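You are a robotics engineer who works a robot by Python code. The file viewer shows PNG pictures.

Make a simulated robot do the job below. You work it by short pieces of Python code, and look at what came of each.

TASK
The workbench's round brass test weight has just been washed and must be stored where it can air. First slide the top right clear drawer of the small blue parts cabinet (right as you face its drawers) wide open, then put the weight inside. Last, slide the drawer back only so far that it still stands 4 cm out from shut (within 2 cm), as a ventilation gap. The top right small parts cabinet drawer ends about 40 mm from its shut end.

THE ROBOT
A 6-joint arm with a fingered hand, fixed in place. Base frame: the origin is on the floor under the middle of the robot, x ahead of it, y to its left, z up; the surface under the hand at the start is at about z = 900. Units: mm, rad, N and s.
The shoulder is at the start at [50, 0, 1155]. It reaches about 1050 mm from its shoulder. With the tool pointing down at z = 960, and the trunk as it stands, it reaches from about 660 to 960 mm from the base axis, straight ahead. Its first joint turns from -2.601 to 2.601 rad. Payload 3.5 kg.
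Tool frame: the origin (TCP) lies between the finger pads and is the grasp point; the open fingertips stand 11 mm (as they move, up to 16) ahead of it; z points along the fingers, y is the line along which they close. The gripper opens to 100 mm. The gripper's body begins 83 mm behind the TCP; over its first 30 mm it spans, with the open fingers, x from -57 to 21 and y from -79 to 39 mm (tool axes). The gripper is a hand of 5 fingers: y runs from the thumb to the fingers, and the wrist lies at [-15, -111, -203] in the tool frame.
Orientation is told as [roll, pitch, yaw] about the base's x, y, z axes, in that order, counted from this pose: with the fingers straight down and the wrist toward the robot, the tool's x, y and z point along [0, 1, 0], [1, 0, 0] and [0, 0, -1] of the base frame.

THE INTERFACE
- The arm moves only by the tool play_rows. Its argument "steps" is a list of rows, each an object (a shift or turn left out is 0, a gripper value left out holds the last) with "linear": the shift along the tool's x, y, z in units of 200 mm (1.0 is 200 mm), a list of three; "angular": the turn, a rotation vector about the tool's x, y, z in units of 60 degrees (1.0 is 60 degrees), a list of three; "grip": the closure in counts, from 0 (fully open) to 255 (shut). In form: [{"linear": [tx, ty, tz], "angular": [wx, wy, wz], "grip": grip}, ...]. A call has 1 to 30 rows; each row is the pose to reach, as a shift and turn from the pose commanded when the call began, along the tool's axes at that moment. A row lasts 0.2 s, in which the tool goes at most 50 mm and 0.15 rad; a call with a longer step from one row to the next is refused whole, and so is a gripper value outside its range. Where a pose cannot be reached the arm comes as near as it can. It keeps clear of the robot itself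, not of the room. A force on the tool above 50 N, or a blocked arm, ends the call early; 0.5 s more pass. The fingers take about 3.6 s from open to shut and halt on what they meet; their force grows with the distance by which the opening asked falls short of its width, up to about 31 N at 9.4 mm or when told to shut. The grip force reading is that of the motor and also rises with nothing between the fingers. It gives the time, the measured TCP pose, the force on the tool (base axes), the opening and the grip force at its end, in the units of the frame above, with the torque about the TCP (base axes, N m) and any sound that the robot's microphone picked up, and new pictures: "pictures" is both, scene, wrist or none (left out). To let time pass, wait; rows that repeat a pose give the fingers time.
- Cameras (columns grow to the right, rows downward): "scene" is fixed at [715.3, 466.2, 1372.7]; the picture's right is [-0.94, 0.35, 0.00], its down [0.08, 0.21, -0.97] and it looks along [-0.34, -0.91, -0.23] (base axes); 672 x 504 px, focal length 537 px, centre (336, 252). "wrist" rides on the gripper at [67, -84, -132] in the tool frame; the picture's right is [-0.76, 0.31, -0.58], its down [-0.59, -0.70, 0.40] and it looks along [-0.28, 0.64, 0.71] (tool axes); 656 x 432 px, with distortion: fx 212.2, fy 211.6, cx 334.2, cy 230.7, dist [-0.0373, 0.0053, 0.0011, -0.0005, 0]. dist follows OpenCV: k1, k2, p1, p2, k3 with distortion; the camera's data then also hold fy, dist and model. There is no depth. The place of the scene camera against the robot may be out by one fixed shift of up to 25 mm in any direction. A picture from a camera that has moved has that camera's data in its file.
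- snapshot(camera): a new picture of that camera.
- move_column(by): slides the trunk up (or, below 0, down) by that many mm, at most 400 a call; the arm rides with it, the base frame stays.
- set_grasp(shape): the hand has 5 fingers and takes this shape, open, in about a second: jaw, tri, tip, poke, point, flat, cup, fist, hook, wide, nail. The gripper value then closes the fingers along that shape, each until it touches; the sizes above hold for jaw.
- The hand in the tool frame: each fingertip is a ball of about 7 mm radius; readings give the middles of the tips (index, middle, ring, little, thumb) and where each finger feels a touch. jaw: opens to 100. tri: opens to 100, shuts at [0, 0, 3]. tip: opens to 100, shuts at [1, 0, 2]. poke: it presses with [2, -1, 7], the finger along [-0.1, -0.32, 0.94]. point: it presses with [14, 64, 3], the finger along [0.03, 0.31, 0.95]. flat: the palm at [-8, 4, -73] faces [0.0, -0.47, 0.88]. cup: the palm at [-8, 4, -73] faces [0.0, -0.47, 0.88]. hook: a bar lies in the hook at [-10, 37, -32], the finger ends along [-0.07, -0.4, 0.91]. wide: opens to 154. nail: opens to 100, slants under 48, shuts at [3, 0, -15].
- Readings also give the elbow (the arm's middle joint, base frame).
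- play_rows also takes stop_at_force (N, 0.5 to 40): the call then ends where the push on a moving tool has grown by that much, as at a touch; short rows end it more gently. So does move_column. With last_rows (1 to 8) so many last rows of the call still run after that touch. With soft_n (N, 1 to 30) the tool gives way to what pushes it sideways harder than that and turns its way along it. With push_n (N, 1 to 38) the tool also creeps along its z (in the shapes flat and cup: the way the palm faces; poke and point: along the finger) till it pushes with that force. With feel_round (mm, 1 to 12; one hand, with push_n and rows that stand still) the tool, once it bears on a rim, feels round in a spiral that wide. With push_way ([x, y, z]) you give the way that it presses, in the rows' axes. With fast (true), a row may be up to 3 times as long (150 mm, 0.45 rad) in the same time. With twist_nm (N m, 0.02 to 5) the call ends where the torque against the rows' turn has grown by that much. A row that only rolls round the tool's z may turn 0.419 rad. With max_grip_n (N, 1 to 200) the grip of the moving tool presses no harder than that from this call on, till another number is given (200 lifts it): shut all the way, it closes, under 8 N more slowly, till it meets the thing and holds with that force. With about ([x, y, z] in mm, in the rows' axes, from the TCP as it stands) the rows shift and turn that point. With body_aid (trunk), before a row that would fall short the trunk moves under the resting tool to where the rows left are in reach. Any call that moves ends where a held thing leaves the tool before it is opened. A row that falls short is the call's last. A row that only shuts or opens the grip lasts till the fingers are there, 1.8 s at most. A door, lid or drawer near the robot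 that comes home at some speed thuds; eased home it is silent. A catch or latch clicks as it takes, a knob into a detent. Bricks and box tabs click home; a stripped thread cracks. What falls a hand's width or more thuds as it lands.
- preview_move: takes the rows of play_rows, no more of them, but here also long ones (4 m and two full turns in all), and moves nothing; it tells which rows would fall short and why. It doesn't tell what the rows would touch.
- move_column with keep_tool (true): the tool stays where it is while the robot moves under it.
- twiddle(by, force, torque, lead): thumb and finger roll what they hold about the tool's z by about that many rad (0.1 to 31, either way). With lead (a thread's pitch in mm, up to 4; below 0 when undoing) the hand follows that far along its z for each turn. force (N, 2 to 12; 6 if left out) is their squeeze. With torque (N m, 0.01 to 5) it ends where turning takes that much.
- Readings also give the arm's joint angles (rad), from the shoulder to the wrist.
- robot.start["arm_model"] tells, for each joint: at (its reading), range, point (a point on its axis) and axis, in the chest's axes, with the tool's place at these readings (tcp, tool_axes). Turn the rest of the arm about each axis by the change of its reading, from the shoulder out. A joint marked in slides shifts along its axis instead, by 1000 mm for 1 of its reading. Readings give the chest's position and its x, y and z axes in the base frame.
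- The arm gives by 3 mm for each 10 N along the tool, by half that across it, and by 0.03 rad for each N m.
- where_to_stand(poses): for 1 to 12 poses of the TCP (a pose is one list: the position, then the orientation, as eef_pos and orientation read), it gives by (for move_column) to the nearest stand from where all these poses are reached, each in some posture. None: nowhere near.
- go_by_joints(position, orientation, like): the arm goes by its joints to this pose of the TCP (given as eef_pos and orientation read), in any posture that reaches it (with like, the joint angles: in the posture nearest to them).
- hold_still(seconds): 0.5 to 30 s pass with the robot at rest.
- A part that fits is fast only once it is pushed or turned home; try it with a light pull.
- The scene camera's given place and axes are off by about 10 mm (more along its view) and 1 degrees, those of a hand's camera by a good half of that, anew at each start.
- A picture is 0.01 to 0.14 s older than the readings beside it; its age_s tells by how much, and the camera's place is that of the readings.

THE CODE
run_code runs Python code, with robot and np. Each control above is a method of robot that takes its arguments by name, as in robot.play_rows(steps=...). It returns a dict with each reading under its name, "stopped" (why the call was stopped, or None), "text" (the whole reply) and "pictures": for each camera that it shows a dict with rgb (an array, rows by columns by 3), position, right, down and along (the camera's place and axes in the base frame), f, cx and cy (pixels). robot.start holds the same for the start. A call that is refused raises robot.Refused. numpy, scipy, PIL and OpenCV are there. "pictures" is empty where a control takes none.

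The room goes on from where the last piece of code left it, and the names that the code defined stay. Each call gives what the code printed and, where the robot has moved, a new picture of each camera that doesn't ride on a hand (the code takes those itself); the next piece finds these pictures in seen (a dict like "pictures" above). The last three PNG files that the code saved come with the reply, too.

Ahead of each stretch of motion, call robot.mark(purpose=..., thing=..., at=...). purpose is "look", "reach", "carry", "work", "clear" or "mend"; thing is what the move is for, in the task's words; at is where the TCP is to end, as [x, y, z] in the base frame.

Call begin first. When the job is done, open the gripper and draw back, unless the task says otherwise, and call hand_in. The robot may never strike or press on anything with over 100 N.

Request:
begin()

```text
The code runs in /workdir/runs/start0.
time_s: 0.0
eef_pos: [710.5, -216.4, 1382.9]
orientation: [0.0, 0.0, 0.0]
contact_force: [0.5, 0.0, 0.3]
moment: [0.03, -0.01, 0.01]
grip_width: 99.9
gripper_force: 0.1
shape: jaw
fingertips: [[5.6, 54.6, -0.5], [-11.0, 57.5, 3.5], [-27.2, 57.0, -0.3], [-43.4, 52.7, -20.1], [0.1, -58.4, 3.4]]
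joint angles: [0.4, 2.197, 0.0, 0.257, 0.237, -1.59, -0.321]
elbow: [524.5, -199.3, 1525.0]
trunk travel left (down, up): [-650.0, 60.0]
chest position: [-0.6, -1.2, 1154.4]
chest axes: [[1.0, 0.0, -0.0008], [0.0, 1.0, -0.0001], [0.0008, 0.0001, 1.0]]
at 0 s; pictures: scene
```

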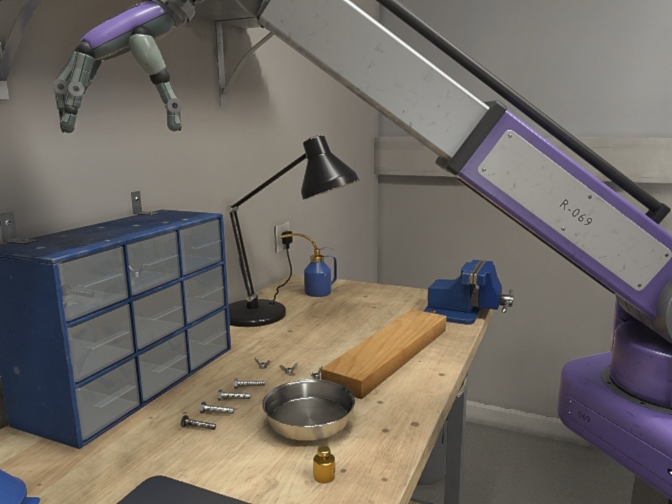

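```python
from PIL import Image
import json
print({k:v for k,v in robot.start.items() if k not in('pictures','text')})
s=robot.snapshot(camera='scene'); w=robot.snapshot(camera='wrist')
print(s['text'])
S0=s['pictures']['scene']; W0=w['pictures']['wrist']
for p in (S0,W0): print({k:v for k,v in p.items() if k!='rgb'})
Image.fromarray(S0['rgb']).resize((1344,1008),Image.LANCZOS).save('s0.png')
Image.fromarray(W0['rgb']).resize((1312,864),Image.LANCZOS).save('w0.png')
```

```text
{'stopped': None, 'time_s': 0.0, 'eef_pos': [710.5, -216.4, 1382.9], 'orientation': [0.0, 0.0, 0.0], 'contact_force': [0.5, 0.0, 0.3], 'moment': [0.03, -0.01, 0.01], 'grip_width': 99.9, 'gripper_force': 0.1, 'shape': 'jaw', 'fingertips': [[5.6, 54.6, -0.5], [-11.0, 57.5, 3.5], [-27.2, 57.0, -0.3], [-43.4, 52.7, -20.1], [0.1, -58.4, 3.4]], 'joint angles': [0.4, 2.197, 0.0, 0.257, 0.237, -1.59, -0.321], 'elbow': [524.5, -199.3, 1525.0], 'trunk travel left (down, up)': [-650.0, 60.0], 'chest position': [-0.6, -1.2, 1154.4], 'chest axes': [[1.0, 0.0, -0.0008], [0.0, 1.0, -0.0001], [0.0008, 0.0001, 1.0]], 'arm_model': {'at': [0.39968, 2.19737, 0.0, 0.25587, 0.23649, -1.58999, -0.32079], 'range': [[-2.56563, 2.56563], [0.66323, 2.40855], [0.0, 0.0], [0.0, 0.33161], [-2.86234, 2.86234], [-2.00713, 2.00713], [-3.00197, 3.00197]], 'point': [[49.2, -0.1, -129.6], [49.1, -0.1, 0.4], [317.6, -113.6, 211.7], [523.3, -200.7, 373.6], [523.3, -200.7, 373.6], [597.9, -232.2, 432.3], [637.1, -232.2, 380.4]], 'axis': [[0.0008, 0.0001, -1.0], [-0.3892, -0.9212, -0.0004], [0.0, 0.0, 0.0], [0.7457, -0.3153, 0.587], [0.7457, -0.3153, 0.587], [-0.2517, -0.949, -0.1901], [0.6025, 0.0001, -0.7981]], 'slides': [False, False, False, True, False, False, False], 'tcp': [709.3, -217.2, 229.5], 'tool_axes': [[0.0, 1.0, 0.0001],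 [1.0, 0.0, 0.0009], [0.0009, 0.0001, -1.0]]}}
taken
{'position': array([ 715.3,  466.2, 1372.7]), 'right': array([-0.9378,  0.3472,  0.    ]), 'down': array([ 0.0796,  0.2149, -0.9734]), 'along': array([-0.338 , -0.9128, -0.2291]), 'f': 537.0, 'cx': 336.0, 'cy': 252.0, 'age_s': 0.102}
{'position': array([ 625.8, -149.4, 1514.9]), 'right': array([ 0.306 , -0.7573,  0.5771]), 'down': array([-0.704 , -0.588 , -0.3983]), 'along': array([ 0.641 , -0.2844, -0.713 ]), 'f': 212.2, 'cx': 334.2, 'cy': 230.7, 'fy': 211.6, 'dist': array([-0.0373,  0.0053,  0.0011, -0.0005,  0.    ]), 'model': 'radial', 'age_s': 0.029}
at 0 s; pictures: s0.png, w0.png
```

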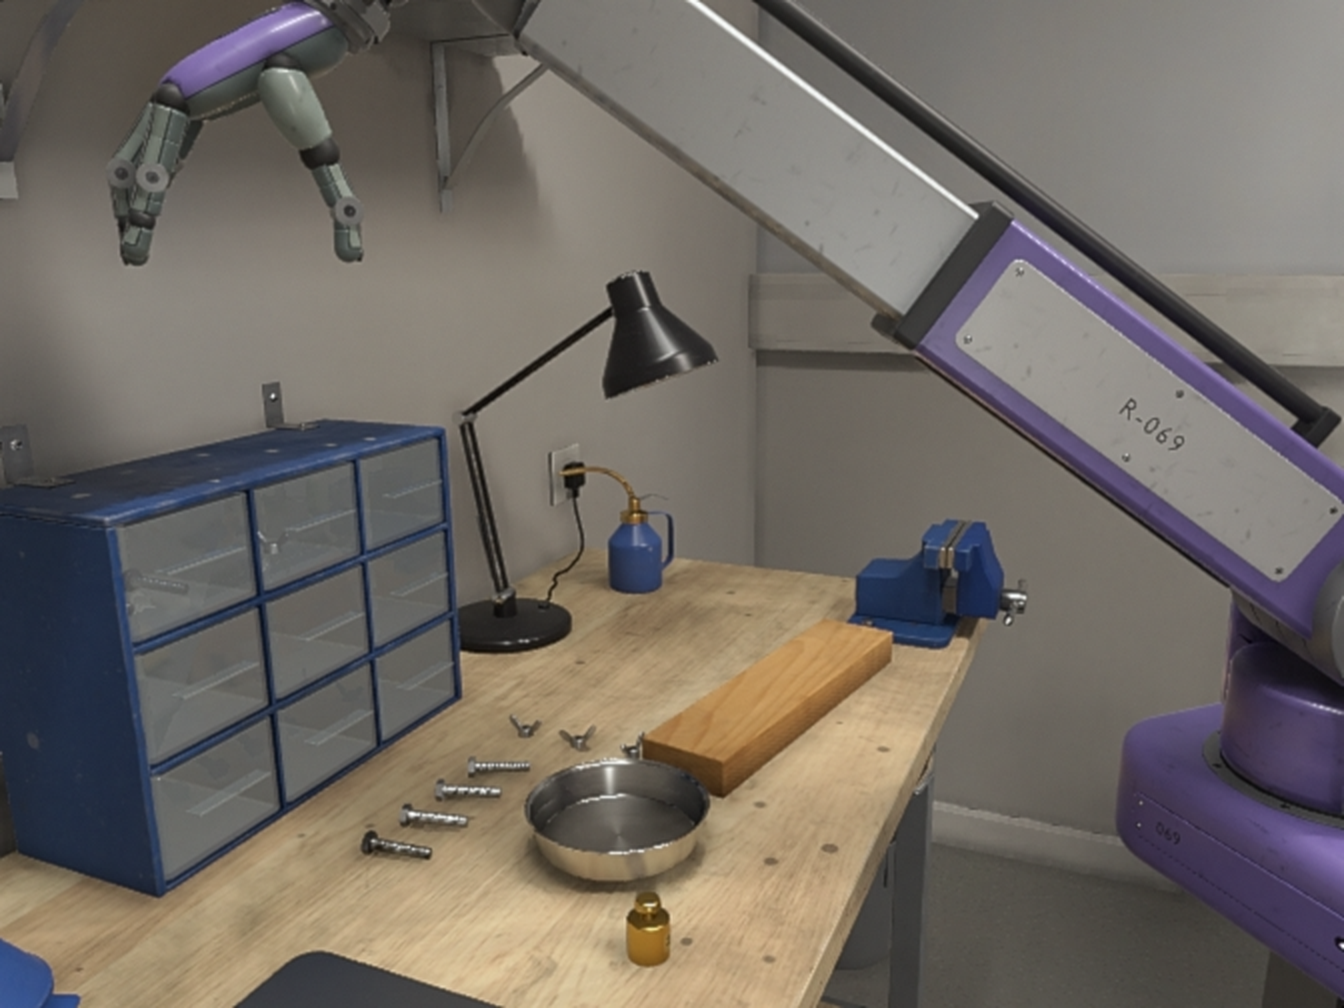

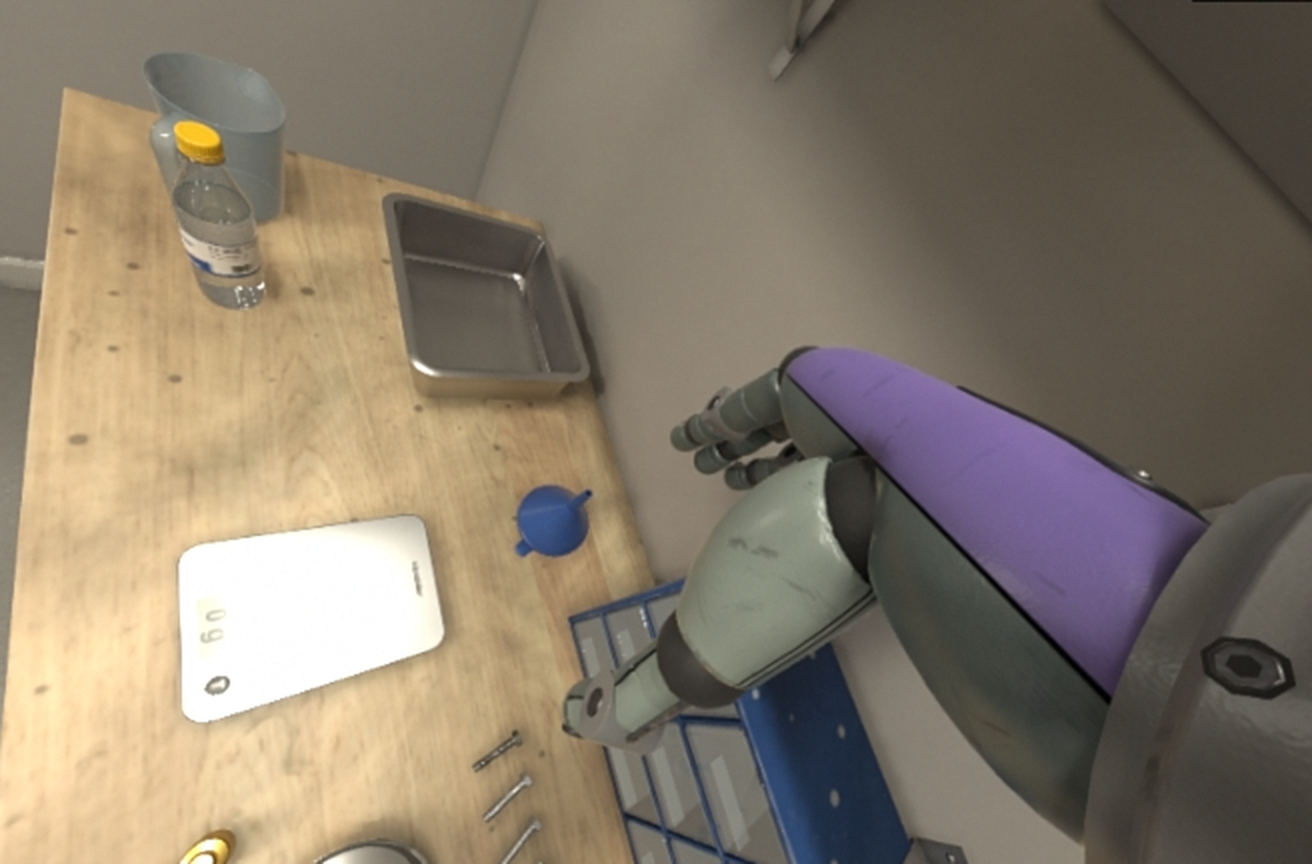

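```python
import cv2
from scipy.spatial.transform import Rotation as Rot
def ray(c,u,v):
    if 'dist' in c:
        K=np.array([[c['f'],0,c['cx']],[0,c['fy'],c['cy']],[0,0,1]])
        x,y=cv2.undistortPoints(np.array([[[u,v]]],float),K,np.array(c['dist']))[0,0]
    else: x,y=(u-c['cx'])/c['f'],(v-c['cy'])/c['f']
    d=x*np.array(c['right'])+y*np.array(c['down'])+np.array(c['along'])
    return np.array(c['position']),d/np.linalg.norm(d)
def onplane(c,u,v,ax,val):
    o,d=ray(c,u,v); return o+d*(val-o[ax])/d[ax]
def proj(c,P):
    P=np.atleast_2d(np.array(P,float))-c['position']
    Q=np.stack([P@c['right'],P@c['down'],P@c['along']],1)
    if 'dist' in c:
        K=np.array([[c['f'],0,c['cx']],[0,c['fy'],c['cy']],[0,0,1]])
        return cv2.projectPoints(Q,np.zeros(3),np.zeros(3),K,np.array(c['dist']))[0][:,0]
    return np.stack([Q[:,0]/Q[:,2]*c['f']+c['cx'],Q[:,1]/Q[:,2]*c['f']+c['cy']],1)
def tri(*obs):
    A=np.zeros((3,3));b=np.zeros(3);rs=[]
    for c,u,v in obs:
        o,d=ray(c,u,v);M=np.eye(3)-np.outer(d,d);A+=M;b+=M@o;rs.append((o,M))
    p=np.linalg.solve(A,b)
    return p,[round(float(np.linalg.norm(M@(p-o))),1) for o,M in rs]
def crop(c,x0,y0,x1,y1,k,name,gam=1.0,grid=0):
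    a=c['rgb'][y0:y1,x0:x1]
    a=cv2.resize(a,None,fx=k,fy=k,interpolation=cv2.INTER_CUBIC)
    if gam!=1: a=(255*(a/255.)**gam).astype(np.uint8)
    a=np.ascontiguousarray(a)
    if grid:
        for x in range((x0//grid+1)*grid,x1,grid):
            X=int((x-x0+.5)*k); cv2.line(a,(X,0),(X,8),(255,255,0),1); cv2.putText(a,str(x),(X-12,20),0,.4,(255,255,0),1)
        for y in range((y0//grid+1)*grid,y1,grid):
            Y=int((y-y0+.5)*k); cv2.line(a,(0,Y),(8,Y),(255,255,0),1); cv2.putText(a,str(y),(10,Y+4),0,.4,(255,255,0),1)
    Image.fromarray(a).save(name)
np.set_printoptions(precision=2,suppress=True)
def avg(cam,n=6):
    ps=[robot.snapshot(camera=cam)['pictures'][cam] for _ in range(n)]
    c=dict(ps[0]); c['rgb']=np.mean([p['rgb'] for p in ps],0).astype(np.uint8); return c
S0=avg('scene');W0=avg('wrist')
crop(S0,110,195,250,335,8,'a.png',grid=10)
crop(S0,0,230,180,460,5,'b.png',grid=10)
crop(W0,260,280,500,432,5,'c.png',grid=10)
```

```text
at 0 s; pictures: a.png, b.png, c.png
```

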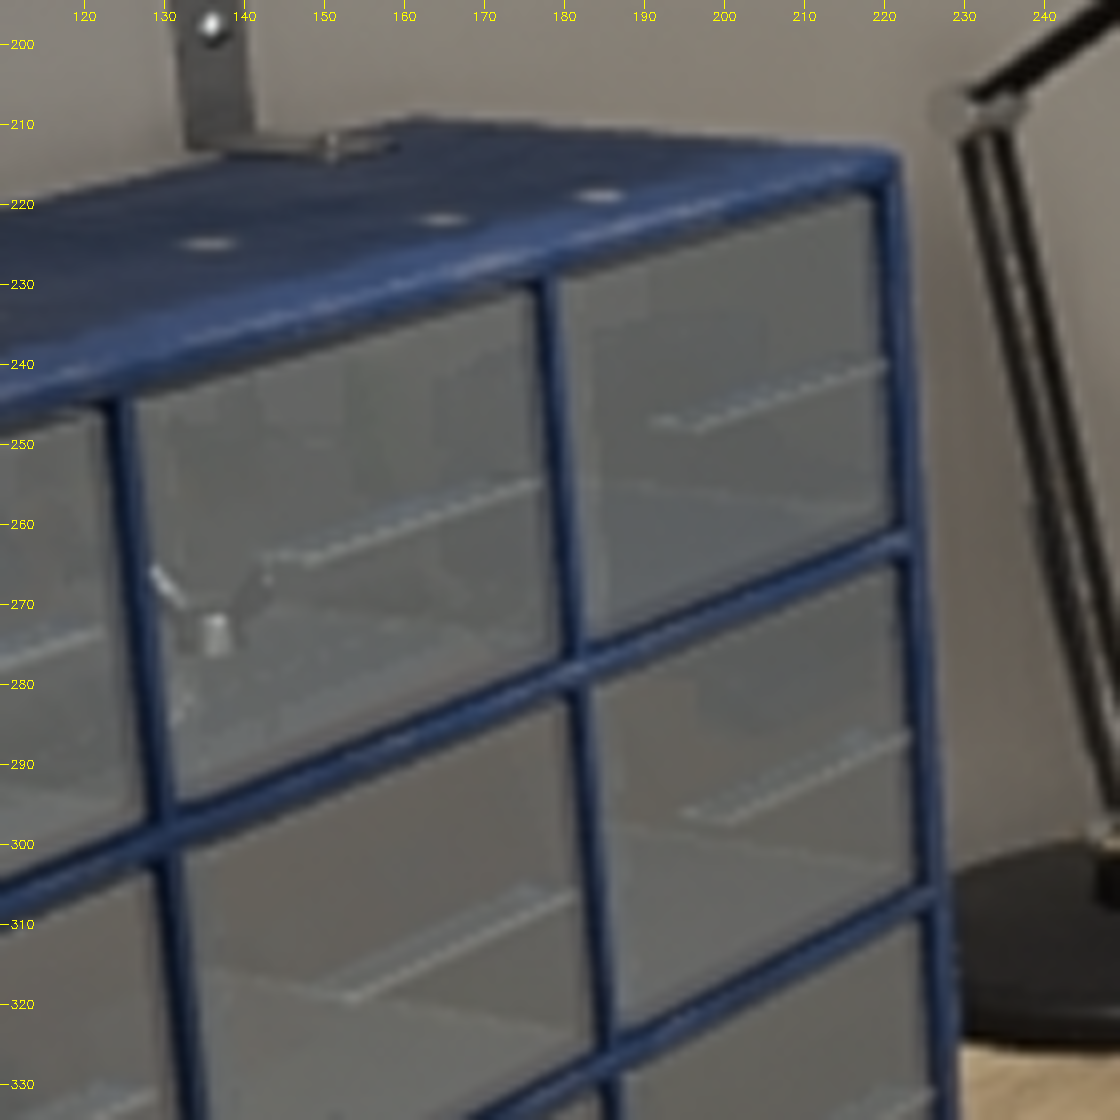

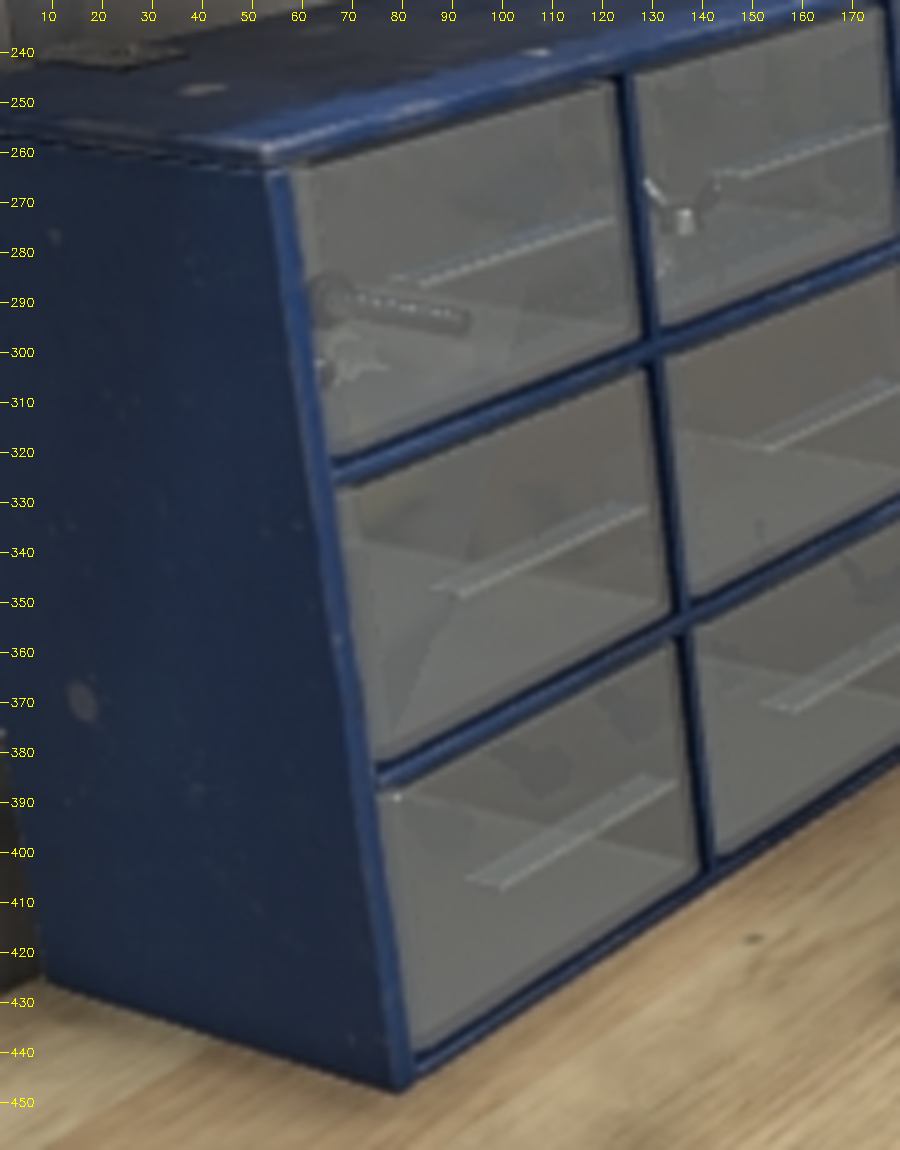

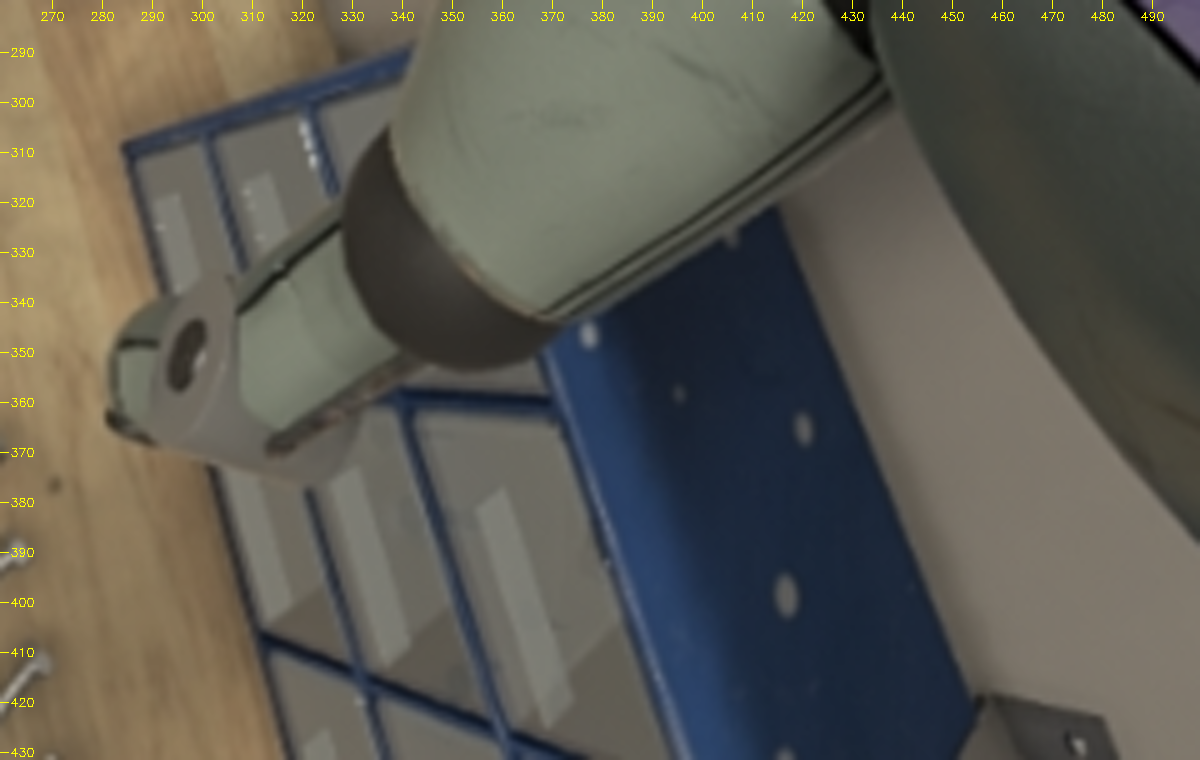

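```python
print('BL',tri((S0,80,448),(W0,284,309)),onplane(S0,80,448,2,900),onplane(W0,284,309,2,900))
print('BR',onplane(S0,230.5,348.5,2,900))
print('back BL',onplane(S0,9,425.5,2,900))
print('j col1 row1',tri((S0,130,299),(W0,340.3,359.5)))
print('j col2 row1',tri((S0,181.5,278.3),(W0,361,427.5)))
print('j col2 row2',tri((S0,185.5,327.5),(W0,332.5,416)))
print('weight',onplane(S0,324,477,2,900), tri((S0,324,452),(W0,101,428)))
print('knot',tri((S0,150,417),(W0,270.3,376.3)))
def R_of(o): 
    return Rot.from_euler('xyz',o).as_matrix()@np.array([[0,1,0],[1,0,0],[0,0,-1.]])
st=robot.start
tips=np.array(st['eef_pos'])+np.array(st['fingertips'])@R_of(st['orientation']).T
print(tips,proj(S0,tips),proj(W0,tips))
crop(S0,30,0,220,150,6,'a.png',grid=10)
crop(S0,250,360,380,500,8,'b.png',grid=10)
crop(W0,60,350,300,432,5,'c.png',grid=10)
```

```text
BL (array([ 822.73, -351.5 ,  892.83]), [5.9, 5.9]) [ 827.03 -342.59  900.  ] [ 814.41 -348.32  900.  ]
BR [ 552.14 -636.39  900.  ]
back BL [ 940.33 -451.02  900.  ]
j col1 row1 (array([ 732.69, -454.17, 1088.71]), [8.7, 8.7])
j col2 row1 (array([ 639.79, -543.08, 1092.73]), [10.8, 10.8])
j col2 row2 (array([ 639.41, -540.26,  995.68]), [10.2, 10.2])
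weight [ 504.76 -150.15  900.  ] (array([ 500.49, -145.03,  943.04]), [5.7, 5.7])
knot (array([ 689.91, -394.87,  900.15]), [35.5, 35.5])
[[ 765.1 -210.8 1383.4]
 [ 768.  -227.4 1379.4]
 [ 767.5 -243.6 1383.2]
 [ 763.2 -259.8 1403. ]
 [ 652.1 -216.3 1379.5]] [[ 83.27 115.72]
 [ 82.06 119.55]
 [ 83.35 116.35]
 [ 86.64  99.44]
 [187.55 119.74]] [[348.2  220.59]
 [358.83 230.43]
 [372.96 238.79]
 [398.98 244.22]
 [303.36 348.95]]
at 0 s; pictures: a.png, b.png, c.png
```

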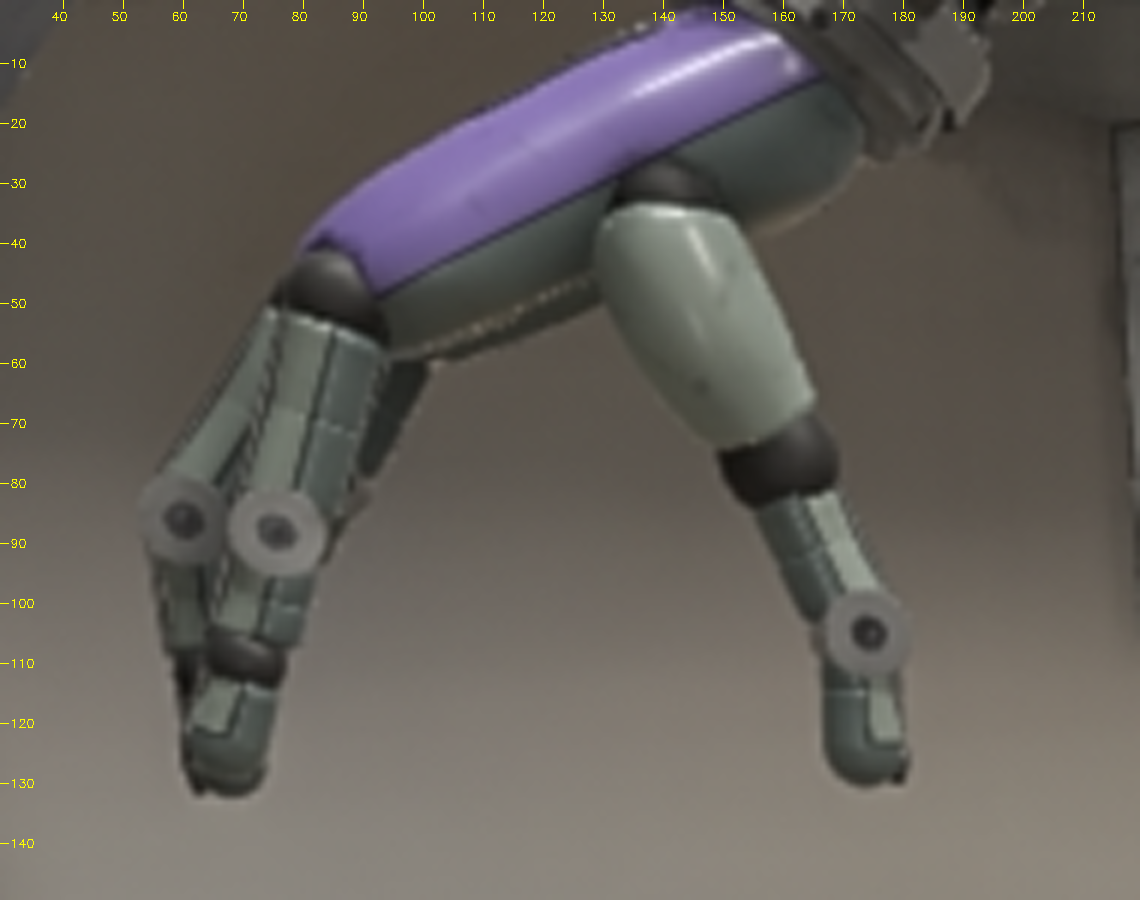

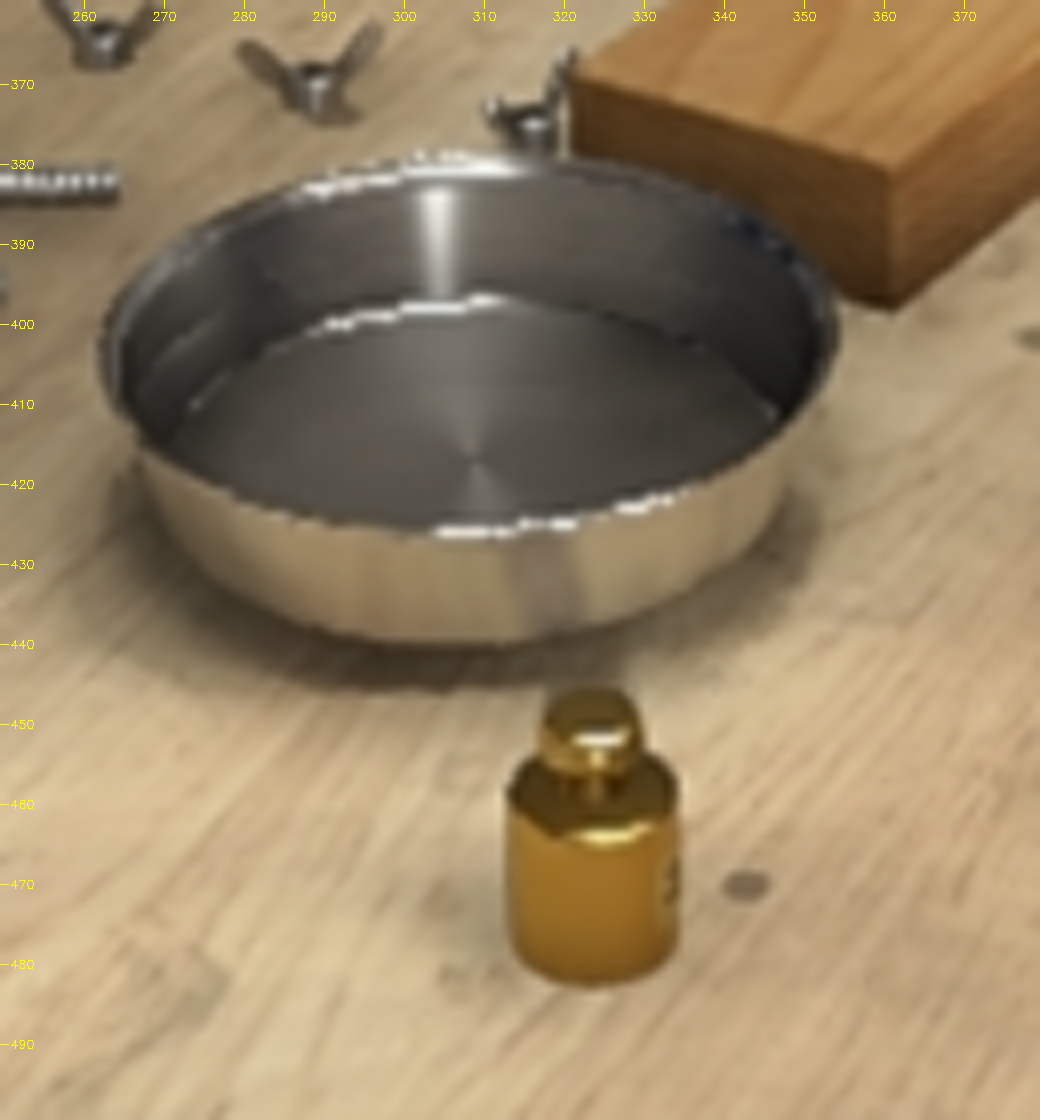

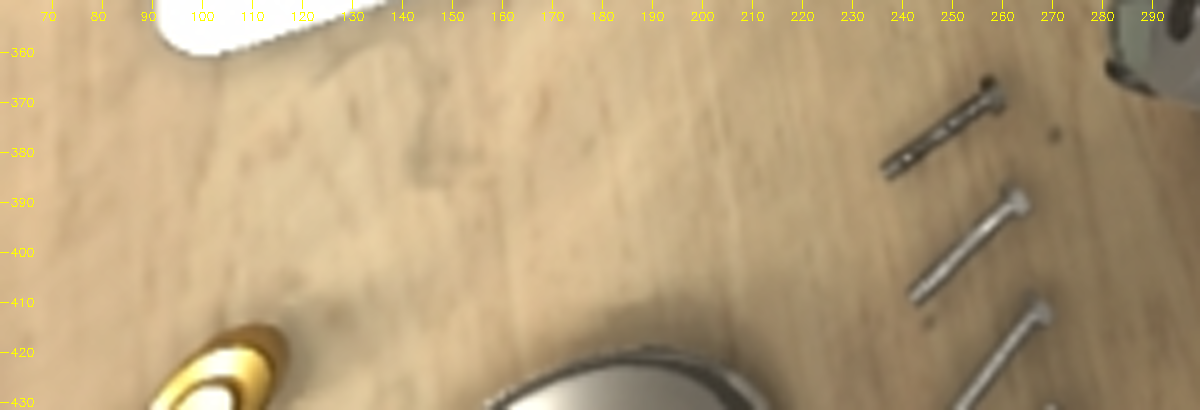

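```python
from scipy.optimize import least_squares
def pose(r): return np.array(r['eef_pos'],float),R_of(r['orientation'])
def tipsW(r):
    p,R=pose(r); return p+np.array(r['fingertips'])@R.T
def adj(c,e):
    # e: shift(3) in cam axes, rot(3) in cam axes
    M=np.stack([c['right'],c['down'],c['along']],1)
    M2=M@Rot.from_rotvec(e[3:6]).as_matrix()
    d=dict(c); d['position']=c['position']+M@e[:3]; d['right'],d['down'],d['along']=M2.T
    return d
def cabP(q,i,j,dep=0):
    r=np.array([np.sin(q[3]),-np.cos(q[3]),0]); n=np.array([np.cos(q[3]),np.sin(q[3]),0])
    return q[:3]+r*i*q[4]+np.array([0,0,j*q[5]])+n*dep
gridobs=[(S0,1,2,130.3,299),(S0,2,2,181.7,278.3),(S0,3,2,223.5,261.8),(S0,1,1,136,353.5),(S0,2,1,185.8,327.3),(S0,3,1,226.5,306),
(S0,0,2,63.5,325.5),(S0,0,1,73,387),(S0,0,0,81,446.5),(S0,1,0,141.5,405),(S0,3,3,220.5,215.5),(S0,0,3,54,261.5),
(W0,0,0,285,309.5),(W0,0,1,300.5,305.5),(W0,0,2,321,299.5),(W0,1,2,340.3,359.5),(W0,2,0,311.5,407),(W0,2,1,332.5,416),(W0,2,2,361,427.5)]
T0=tipsW(robot.start)
ptobs=[(S0,T0[4],173.5,123.8,1),(S0,T0[0],67.7,121,1),(W0,T0[0],342.8,218.3,1.5),(W0,T0[1],354,229.5,1.5),(W0,T0[2],369,238,1.5)]
freeobs=[[(S0,215,427),(W0,236.5,384)],[(S0,233.5,411),(W0,242,409.5)],[(S0,184.5,421.5),(W0,258,368.7)],[(S0,203,407),(W0,262.5,389.7)],[(S0,220.5,394.5),(W0,267.5,412)]]
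def isS(c): return 'dist' not in c
def res(x):
    q=x[:6]; es=x[6:12]; ew=x[12:18]; out=[]
    A=lambda c: adj(c,es if isS(c) else ew)
    for c,i,j,u,v in gridobs: out+=list((proj(A(c),cabP(q,i,j))[0]-[u,v])/0.7)
    for c,P,u,v,s in ptobs: out+=list((proj(A(c),P)[0]-[u,v])/s)
    for ob in freeobs:
        o=[(A(c),u,v) for c,u,v in ob]; P,_=tri(*o)
        for c,u,v in o: out+=list((proj(c,P)[0]-[u,v])/1.0)
    out+=list(es[:3]/15)+list(es[3:]/0.012)+list(ew[:3]/4)+list(ew[3:]/0.007)+[(q[2]-902)/5]
    return np.array(out)
x0=np.r_[822,-350,902,-0.77,130,95,np.zeros(12)]
def fit():
    global X,q,es,ew
    sol=least_squares(res,x0,x_scale=np.r_[1,1,1,.01,1,1,[1,1,1,.01,.01,.01]*2]); X=sol.x; q=X[:6]; es=X[6:12]; ew=X[12:18]
    sd=np.sqrt(np.diag(np.linalg.inv(sol.jac.T@sol.jac)))
    print('q',q,np.degrees(q[3]),'sd',sd[:6],np.degrees(sd[3])); print('es',es[:3],np.degrees(es[3:]),'ew',ew[:3],np.degrees(ew[3:])); print('rms',np.sqrt(np.mean(sol.fun**2)),np.abs(sol.fun).max())
    return sol
sol=fit(); print(sol.fun)
def frame():
    global rr,nn,O
    rr=np.array([np.sin(q[3]),-np.cos(q[3]),0]); nn=np.array([np.cos(q[3]),np.sin(q[3]),0]); O=np.array([q[0],q[1],0])
frame()
def toC(P): P=np.array(P)-O; return np.stack([P@rr,P@nn,P[...,2]],-1)
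def frC(a,b,z): return O+a*rr+b*nn+np.array([0,0,z])
def onC(c,u,v,ax,val):
    o,d=ray(c,u,v); oc=toC(o); dc=toC(o+d)-oc; return oc+dc*(val-oc[ax])/dc[ax]
Sa=adj(S0,es);Wa=adj(W0,ew)
print('tab TR root-left',onC(Sa,190.8,247.3,1,0))
a=onC(Sa,190.8,247.3,1,0)
print(' tip-left',onC(Sa,196,248.3,0,a[0]))
b=onC(Sa,196,248.3,0,a[0]); print(' tip right',onC(Sa,220.3,240.3,1,b[1]))
a=onC(Sa,92.5,405.3,1,0); print('BL tab',a,onC(Sa,100,407.3,0,a[0]),onC(Sa,128.5,384.5,1,0))
print('mid top tab W',onC(Wa,360.3,377,1,0),onC(Wa,374.5,419.5,1,0))
a=onC(Wa,360.3,377,1,0);print(onC(Wa,354.7,381.5,2,a[2]),onC(Wa,369,425.5,2,a[2]))
print('depth',onC(Sa,9,425.5,2,q[2]-2))
for nme,(u,v,z) in dict(weight=(323.7,476,900),pan=(308.5,417,902),plank1=(361,398,900),plank2=(446,330,900),lamp=(256,315,910),edge1=(410,500,900),edge2=(488,322,900),vise=(450,320,900)).items():
    P=onplane(Sa,u,v,2,z); print(nme,P,toC(P))
```

```text
q [ 817.24 -360.53  899.65   -0.78  130.63   98.04] -44.814817909142384 sd [1.8  3.09 3.92 0.01 1.21 0.81] 0.43135184764091133
es [ 8.25 -8.52  1.94] [-0.49  0.45  0.8 ] ew [4.13 1.14 3.68] [-0.01  0.2  -0.19]
rms 0.47296999470577966 1.1831554437896687
[ 0.35  0.11  0.66 -0.01 -0.47 -0.02  0.61  0.07  0.61 -0.24 -0.73  0.06
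  0.11  0.76 -1.07  0.84 -0.81 -1.18  0.74  0.47 -0.39  0.24  0.53 -1.16
  0.15  0.74  0.36 -0.29  0.05 -0.53 -0.71  0.14  0.03  0.63  0.32 -0.05
 -0.1  -0.54  0.03 -0.19 -0.24  0.34  0.35  0.57  0.2  -0.15 -0.22 -0.11
 -0.17  0.02 -0.08  0.11  0.12 -0.03  0.06 -0.12  0.06 -0.01  0.03 -0.06
  0.12 -0.02  0.05 -0.11  0.01 -0.01  0.01 -0.02  0.55 -0.57  0.13 -0.71
  0.65  1.17  1.03  0.29  0.92 -0.03  0.49 -0.48 -0.47]
tab TR root-left [ 292.8     0.   1148.82]
 tip-left [ 292.8   -12.17 1147.89]
 tip right [ 370.38  -12.17 1147.41]
BL tab [ 30.77   0.   952.21] [ 30.77 -15.87 952.26] [106.1    0.   951.54]
mid top tab W [ 161.07    0.   1145.23] [ 236.16    0.   1146.18]
[ 161.15  -15.78 1145.23] [ 237.07  -15.34 1145.23]
depth [ -2.63 160.   897.65]
weight [ 494.28 -152.25  900.  ] [  79.88 -375.91  900.  ]
pan [ 467.19 -303.14  902.  ] [ 206.01 -288.78  902.  ]
plank1 [ 359.67 -331.35  900.  ] [ 301.8  -345.17  900.  ]
plank2 [  47.67 -548.17  900.  ] [ 675.52 -413.67  900.  ]
lamp [ 444.81 -794.34  910.  ] [570.24  41.56 910.  ]
edge1 [406.34 -64.61 900.  ] [  79.69 -500.06  900.  ]
edge2 [ -74.03 -553.23  900.  ] [ 764.89 -496.44  900.  ]
vise [   3.44 -600.29  900.  ] [ 743.67 -408.32  900.  ]
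at 0 s; pictures: none, as the robot has not moved
```

```python
from scipy.spatial.transform import Slerp
UP=np.array([0,0,1.])
cur={'r':robot.start}; cur['p'],cur['R']=pose(robot.start)
def rows_of(path):
    p0,R0=cur['p'],cur['R']; out=[]
    for p,R,g in path:
        d={'linear':list(map(float,R0.T@(p-p0)/200)),'angular':list(map(float,Rot.from_matrix(R0.T@R).as_rotvec()/(np.pi/3)))}
        if g is not None: d['grip']=int(round(g))
        out.append(d)
    return out
def steps(path):
    P=[(cur['p'],cur['R'],0)]+list(path)
    return max(np.linalg.norm(b[0]-a[0]) for a,b in zip(P,P[1:])),max(Rot.from_matrix(a[1].T@b[1]).magnitude() for a,b in zip(P,P[1:]))
def show(r):
    print('t',r['time_s'],'stopped',r['stopped'],'C',toC(r['eef_pos']),'pos',r['eef_pos'],'ori',r['orientation'])
    F=np.array(r['contact_force']); print(' F(a,b,z)',np.array([F@rr,F@nn,F[2]]),'M',r['moment'],'w',r['grip_width'],'gf',r['gripper_force'])
def play(path,**k):
    r=robot.play_rows(steps=rows_of(path),**k); cur['r']=r
    if r['stopped'] or 'soft_n' in k or 'push_n' in k: cur['p'],cur['R']=pose(r)
    else: cur['p'],cur['R']=path[-1][0].copy(),path[-1][1].copy()
    print(r['text']); show(r); return r
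def G(w): return 255*(1-w/100)
def bez(P,t):
    P=[np.array(p,float) for p in P]
    while len(P)>1: P=[a*(1-t)+b*t for a,b in zip(P,P[1:])]
    return P[0]
def ease(t,k=0.7): return (1-k)*t+k*(3*t*t-2*t**3)
def slerp(R0,R1,t): return R0@Rot.from_rotvec(Rot.from_matrix(R0.T@R1).as_rotvec()*t).as_matrix()
def wristd(p,R,sz=1155): return np.linalg.norm(p+R@np.array([-15,-111,-203.])-[49,-1,sz])
def Rh(tilt=0):
    z=nn*np.cos(tilt)-UP*np.sin(tilt); y=UP*np.cos(tilt)+nn*np.sin(tilt); return np.stack([np.cross(y,z),y,z],1)
pre=frC(331,-60,1145); N=18
ctrl=[cur['p'],frC(200,-130,1290),frC(331,-115,1145),pre]
path=[(bez(ctrl,ease(i/N)),slerp(cur['R'],Rh(),ease(min(1,i/(N-1)),.5)),G(38)*min(1,i/(N-4))) for i in range(1,N+1)]
print(steps(path))
for p,R,g in path: print(toC(p),round(wristd(p,R)),toC(p+R@np.array([-15,-111,-203.])))
print(robot.preview_move(steps=rows_of(path))['text'])
print(robot.preview_move(steps=rows_of(path+[(frC(331,b,1145),Rh(),None) for b in (-12,-60,-100,-120,-130,-140,-150,-160)]))['text'])
```

```text
(np.float64(41.664087772686194), 0.12613458539246142)
[ -11.56 -174.11 1376.44] 717 [  79.96 -254.39 1573.75]
[  11.09 -169.48 1366.44] 691 [ 105.42 -264.72 1555.61]
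[  39.33 -163.78 1353.1 ] 661 [ 136.18 -276.08 1531.33]
[  71.5  -157.37 1336.68] 627 [ 170.13 -287.94 1500.93]
[ 105.95 -150.52 1317.6 ] 593 [ 205.2  -299.67 1464.77]
[ 141.09 -143.43 1296.46] 559 [ 239.46 -310.53 1423.56]
[ 175.46 -136.21 1274.05] 528 [ 271.24 -319.75 1378.44]
[ 207.82 -128.92 1251.28] 504 [ 299.2  -326.58 1330.86]
[ 237.12 -121.54 1229.11] 486 [ 322.35 -330.43 1282.55]
[ 262.62 -114.03 1208.5 ] 477 [ 340.15 -330.89 1235.28]
[ 283.85 -106.36 1190.28] 477 [ 352.44 -327.83 1190.76]
[ 300.64  -98.55 1175.07] 483 [ 359.48 -321.46 1150.47]
[ 313.12  -90.69 1163.21] 494 [ 361.88 -312.28 1115.49]
[ 321.69  -82.96 1154.72] 507 [ 360.55 -301.1  1086.45]
[ 326.96  -75.64 1149.3 ] 522 [ 356.6  -288.97 1063.47]
[ 329.71  -69.08 1146.39] 536 [ 351.26 -277.08 1046.26]
[ 330.79  -63.72 1145.23] 548 [ 345.79 -266.72 1034.23]
[ 331.  -60. 1145.] 552 [ 346. -263. 1034.]
would fall short: row 10, 11, 12, 13, 14, 16, 17, 18 (row 10: joint 3 at its end (1 is at the shoulder); short by 19.0 mm and 0.07 rad; another posture of the arm reaches the last pose; with body_aid the robot looks for a place from which the rows are in reach)
fingertips at the last pose, as now bent (base frame): [[546.0, -549.0, 1200.0], [536.0, -564.0, 1202.0], [522.0, -573.0, 1202.0], [496.0, -569.0, 1198.0], [543.0, -556.0, 1087.0]]
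would fall short: row 10, 11, 12, 13, 14, 16, 17, 18, 19, 20, 21, 22, 23, 24, 25, 26 (row 10: joint 3 at its end (1 is at the shoulder); short by 19.0 mm and 0.07 rad; the last pose is in reach with the trunk moved by -350.0 mm; with body_aid the robot looks for a place from which the rows are in reach)
fingertips at the last pose, as now bent (base frame): [[475.0, -479.0, 1200.0], [465.0, -494.0, 1202.0], [451.0, -503.0, 1202.0], [425.0, -499.0, 1198.0], [472.0, -485.0, 1087.0]]
at 0 s; pictures: scene
```

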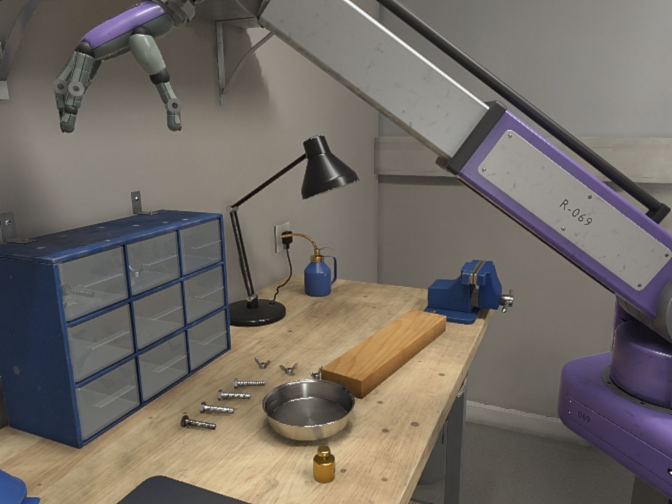

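```python
AM=robot.start['arm_model']; at=np.array(AM['at']); pts=np.array(AM['point']); axs=np.array(AM['axis']); rng=np.array(AM['range'])
def fk(j,chest=(-0.6,-1.2,1154.4),extra=False):
    R=np.eye(3);t=np.zeros(3);W=None
    for i in range(7):
        if i==2: continue
        d=j[i]-at[i]; a=axs[i]/np.linalg.norm(axs[i])
        if i==5: W=R@pts[5]+t
        if AM['slides'][i]: t=t+R@a*d*1000
        else:
            Ri=Rot.from_rotvec(a*d).as_matrix(); t=t+R@(pts[i]-Ri@pts[i]); R=R@Ri
    p=R@np.array(AM['tcp'])+t+chest; Rt=R@np.array(AM['tool_axes']).T
    return (p,Rt,W+chest) if extra else (p,Rt)
def ik(p,R,j0,chest=(-0.6,-1.2,1154.4)):
    idx=[0,1,3,4,5,6]
    def f(x):
        j=np.zeros(7);j[idx]=x; pp,RR=fk(j,chest); return np.r_[(pp-p)/300,Rot.from_matrix(R.T@RR).as_rotvec()]
    s=least_squares(f,np.array(j0)[idx]); j=np.zeros(7);j[idx]=s.x; return j
np.set_printoptions(precision=3,suppress=True)
j0=np.array(robot.start['joint angles']); print(fk(j0,extra=True))
def ori(R): return list(map(float,Rot.from_matrix(R@np.array([[0,1,0],[1,0,0],[0,0,-1.]]).T).as_euler('xyz')))
for b in (-12,-60,-100,-120,-140):
    print(b,ik(frC(331,b,1145),Rh(),[.8,1.4,0,.05,0,.8,0]),ik(frC(331,b,1145),Rh(),[.8,1.4,0,.05,0,.8,0],(-.6,-1.2,1214)),ik(frC(331,b,1145),Rh(-.09),[.8,1.4,0,.05,0,.8,0]))
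j1=ik(pre,Rh(),[.8,1.4,0,.05,0,.8,0])
for t in np.linspace(0,1,11):
    p,R,W=fk(j0+(j1-j0)*t,extra=True); print(toC(p),toC(p+R@[0,67,5]),toC(W))
j=j0
for p,R,g in path:
    j=ik(p,R,j); print(j)
import warnings; warnings.simplefilter('ignore')
for b in (-100,-110,-120,-130,-140,-150):
    print(b,robot.where_to_stand(poses=[list(map(float,frC(331,bb,1145)))+ori(Rh(0.002)) for bb in (-12,b)])['text'])
```

```text
(array([ 709.575, -218.897, 1384.327]), array([[-0.   ,  1.   ,  0.001],
       [ 1.   ,  0.   ,  0.001],
       [ 0.001,  0.001, -1.   ]]), array([ 598.216, -233.994, 1587.142]))
-12 [ 0.883  1.367  0.     0.119 -0.107  0.854  0.131] [ 0.883  1.272  0.     0.134 -0.1    0.949  0.119] [ 0.881  1.342  0.     0.133 -0.09   0.968  0.117]
-60 [ 0.892  1.35   0.     0.072 -0.115  0.873  0.14 ] [ 0.892  1.247  0.     0.088 -0.107  0.975  0.126] [ 0.89   1.323  0.     0.087 -0.096  0.988  0.125]
-100 [ 0.901  1.333  0.     0.034 -0.122  0.89   0.148] [ 0.901  1.223  0.     0.051 -0.113  0.999  0.133] [ 0.898  1.305  0.     0.048 -0.102  1.007  0.132]
-120 [ 0.906  1.323  0.     0.014 -0.126  0.9    0.153] [ 0.906  1.21   0.     0.032 -0.117  1.013  0.136] [ 0.903  1.294  0.     0.029 -0.106  1.018  0.137]
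-140 [ 0.911  1.313  0.    -0.005 -0.131  0.911  0.158] [ 0.911  1.196  0.     0.014 -0.121  1.027  0.14 ] [ 0.908  1.283  0.     0.01  -0.109  1.029  0.141]
[ -24.587 -176.204 1384.327] [ -71.821 -128.681 1379.375] [  64.612 -244.56  1587.142]
[  -5.441 -110.382 1340.865] [ -45.149  -56.406 1345.759] [  86.017 -216.69  1525.518]
[  24.646  -53.614 1302.231] [  -6.809    3.853 1317.135] [ 111.325 -195.422 1463.91 ]
[  63.057   -8.154 1268.621] [  39.792   49.79  1293.424] [ 139.612 -180.996 1402.889]
[ 106.809   24.403 1240.007] [  91.      79.979 1274.291] [ 169.943 -173.509 1342.999]
[ 152.825   43.167 1216.119] [ 143.243   93.863 1259.155] [ 201.392 -172.919 1284.757]
[ 198.19    47.916 1196.459] [ 193.321   91.668 1247.213] [ 233.061 -179.045 1228.645]
[ 240.37    39.012 1180.338] [ 238.627   74.251 1237.515] [ 264.1   -191.58  1175.109]
[ 277.369   17.271 1166.948] [ 277.282   42.922 1229.045] [ 293.723 -210.101 1124.554]
[ 307.818  -16.173 1155.439] [ 308.19    -0.733 1220.826] [ 321.223 -234.08  1077.34 ]
[ 331.  -60. 1145.] [ 331.  -55. 1212.] [ 345.987 -262.901 1033.782]
[ 0.418  2.194  0.     0.237  0.236 -1.533 -0.332]
[ 0.454  2.188  0.     0.211  0.245 -1.461 -0.356]
[ 0.501  2.176  0.     0.181  0.265 -1.372 -0.388]
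[ 0.557  2.154  0.     0.148  0.297 -1.265 -0.43 ]
[ 0.619  2.12   0.     0.113  0.347 -1.14  -0.485]
[ 0.685  2.072  0.     0.079  0.418 -1.    -0.557]
[ 0.749  2.007  0.     0.048  0.521 -0.847 -0.658]
[ 0.808  1.927  0.     0.024  0.674 -0.689 -0.805]
[ 0.857  1.836  0.     0.006  0.913 -0.541 -1.036]
[ 0.895  1.739  0.    -0.003  1.288 -0.432 -1.401]
[ 0.92   1.646  0.    -0.004  1.781 -0.399 -1.879]
[ 0.933  1.561  0.     0.003  2.227 -0.447 -2.307]
[ 0.935  1.49   0.     0.014  2.532 -0.539 -2.591]
[ 0.929  1.435  0.     0.027  2.731 -0.64  -2.767]
[ 0.918  1.394  0.     0.042  2.866 -0.733 -2.879]
[ 0.905  1.366  0.     0.057  2.961 -0.812 -2.953]
[ 0.892  1.348  0.     0.069  3.026 -0.874 -3.002]
[ 0.892  1.35   0.     0.072  3.027 -0.873 -3.002]
-100 by: 0.0
-110 by: 0.0
-120 by: 0.0
-130 by: 0.0
-140 by: -300.0
-150 by: -300.0
at 0 s; pictures: scene
```

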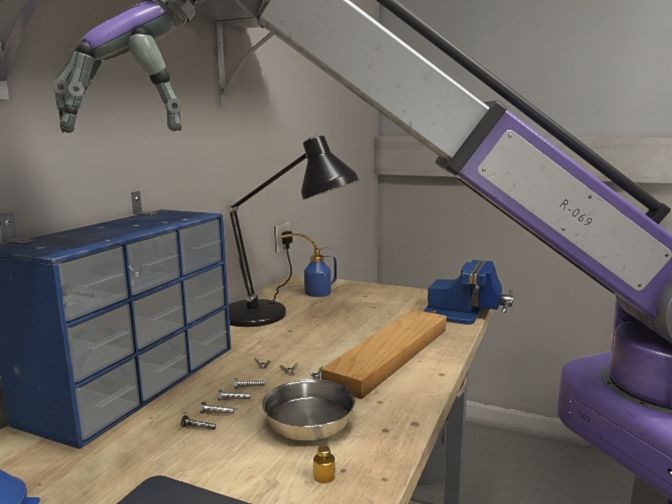

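```python
TILT=-np.radians(4)
pre=frC(331,-58,1145)
j1=ik(pre,Rh(TILT),[.8,1.4,0,.05,0,.8,0]); js=ik(cur['p'],cur['R'],j0)
N=20; path=[]; J=[]
for i in range(1,N+1):
    t=ease(i/N,.55); j=js+(j1-js)*t
    j[3]=bez([js[3],0.05,-0.03,0.02,j1[3]],t)
    p,R,W=fk(j,extra=True); g=G(38)*min(1,i/(N-6)); path.append((p,R,g)); J.append(j)
    w=100*(1-g/255)
    print(j,toC(p).round(),toC(p+R@[0,w/2+17,5]).round(),toC(W).round())
print(steps(path))
print(robot.preview_move(steps=rows_of(path+[(frC(331,b,1145),Rh(TILT),None) for b in (-12,-60,-100,-120,-130,-140,-150,-160)]))['text'])
```

```text
[ 0.408  2.173  0.     0.235  0.225 -1.521 -0.306] [ -19. -171. 1362.] [ -62. -123. 1359.] [  72. -250. 1560.]
[ 0.425  2.143  0.     0.209  0.213 -1.434 -0.291] [  -7. -164. 1337.] [ -47. -115. 1337.] [  85. -256. 1528.]
[ 0.445  2.108  0.     0.181  0.2   -1.331 -0.273] [   8. -155. 1310.] [ -28. -107. 1314.] [ 100. -263. 1493.]
[ 0.468  2.068  0.     0.151  0.185 -1.213 -0.252] [  25. -146. 1283.] [  -6.  -97. 1292.] [ 116. -271. 1456.]
[ 0.493  2.024  0.     0.122  0.167 -1.082 -0.229] [  45. -136. 1259.] [  19.  -88. 1271.] [ 133. -279. 1419.]
[ 0.521  1.976  0.     0.095  0.149 -0.941 -0.205] [  68. -126. 1238.] [  46.  -80. 1254.] [ 151. -288. 1382.]
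[ 0.55   1.925  0.     0.072  0.129 -0.792 -0.179] [  92. -116. 1220.] [  75.  -72. 1240.] [ 168. -295. 1346.]
[ 0.58   1.872  0.     0.052  0.109 -0.636 -0.151] [ 117. -106. 1207.] [ 104.  -64. 1230.] [ 185. -301. 1313.]
[ 0.611  1.818  0.     0.037  0.088 -0.476 -0.123] [ 143.  -96. 1197.] [ 133.  -58. 1224.] [ 202. -304. 1281.]
[ 0.643  1.763  0.     0.028  0.067 -0.313 -0.095] [ 168.  -87. 1191.] [ 162.  -53. 1220.] [ 218. -305. 1252.]
[ 0.674  1.707  0.     0.023  0.046 -0.151 -0.067] [ 193.  -78. 1187.] [ 189.  -48. 1217.] [ 233. -303. 1224.]
[ 0.705  1.653  0.     0.022  0.025  0.009 -0.039] [ 216.  -70. 1184.] [ 214.  -45. 1216.] [ 249. -300. 1196.]
[ 0.735  1.6    0.     0.026  0.004  0.165 -0.012] [ 238.  -64. 1181.] [ 237.  -42. 1214.] [ 263. -294. 1170.]
[ 0.764  1.549  0.     0.032 -0.015  0.314  0.015] [ 258.  -58. 1178.] [ 257.  -41. 1210.] [ 278. -287. 1144.]
[ 0.792  1.501  0.     0.04  -0.034  0.456  0.039] [ 276.  -55. 1174.] [ 276.  -41. 1208.] [ 292. -279. 1119.]
[ 0.817  1.457  0.     0.05  -0.051  0.586  0.062] [ 291.  -53. 1169.] [ 291.  -42. 1204.] [ 305. -272. 1095.]
[ 0.84   1.417  0.     0.06  -0.066  0.704  0.083] [ 304.  -53. 1163.] [ 305.  -44. 1199.] [ 318. -265. 1072.]
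[ 0.86   1.382  0.     0.07  -0.08   0.808  0.101] [ 315.  -54. 1157.] [ 316.  -48. 1193.] [ 329. -260. 1052.]
[ 0.877  1.353  0.     0.078 -0.091  0.894  0.116] [ 324.  -56. 1151.] [ 324.  -52. 1187.] [ 338. -256. 1034.]
[ 0.89   1.33   0.     0.085 -0.1    0.962  0.128] [ 331.  -58. 1145.] [ 331.  -56. 1181.] [ 346. -253. 1020.]
(np.float64(33.190776984029064), 0.11990351384934164)
would fall short: row 27, 28 (row 27: joint 3 at its end (1 is at the shoulder); short by 7.0 mm and 0.0 rad; the last pose is in reach with the trunk moved by 50.0 mm; with body_aid the robot looks for a place from which the rows are in reach)
fingertips at the last pose, as now bent (base frame): [[472.0, -476.0, 1200.0], [463.0, -491.0, 1202.0], [448.0, -500.0, 1202.0], [423.0, -496.0, 1197.0], [475.0, -488.0, 1088.0]]
at 0 s; pictures: scene
```

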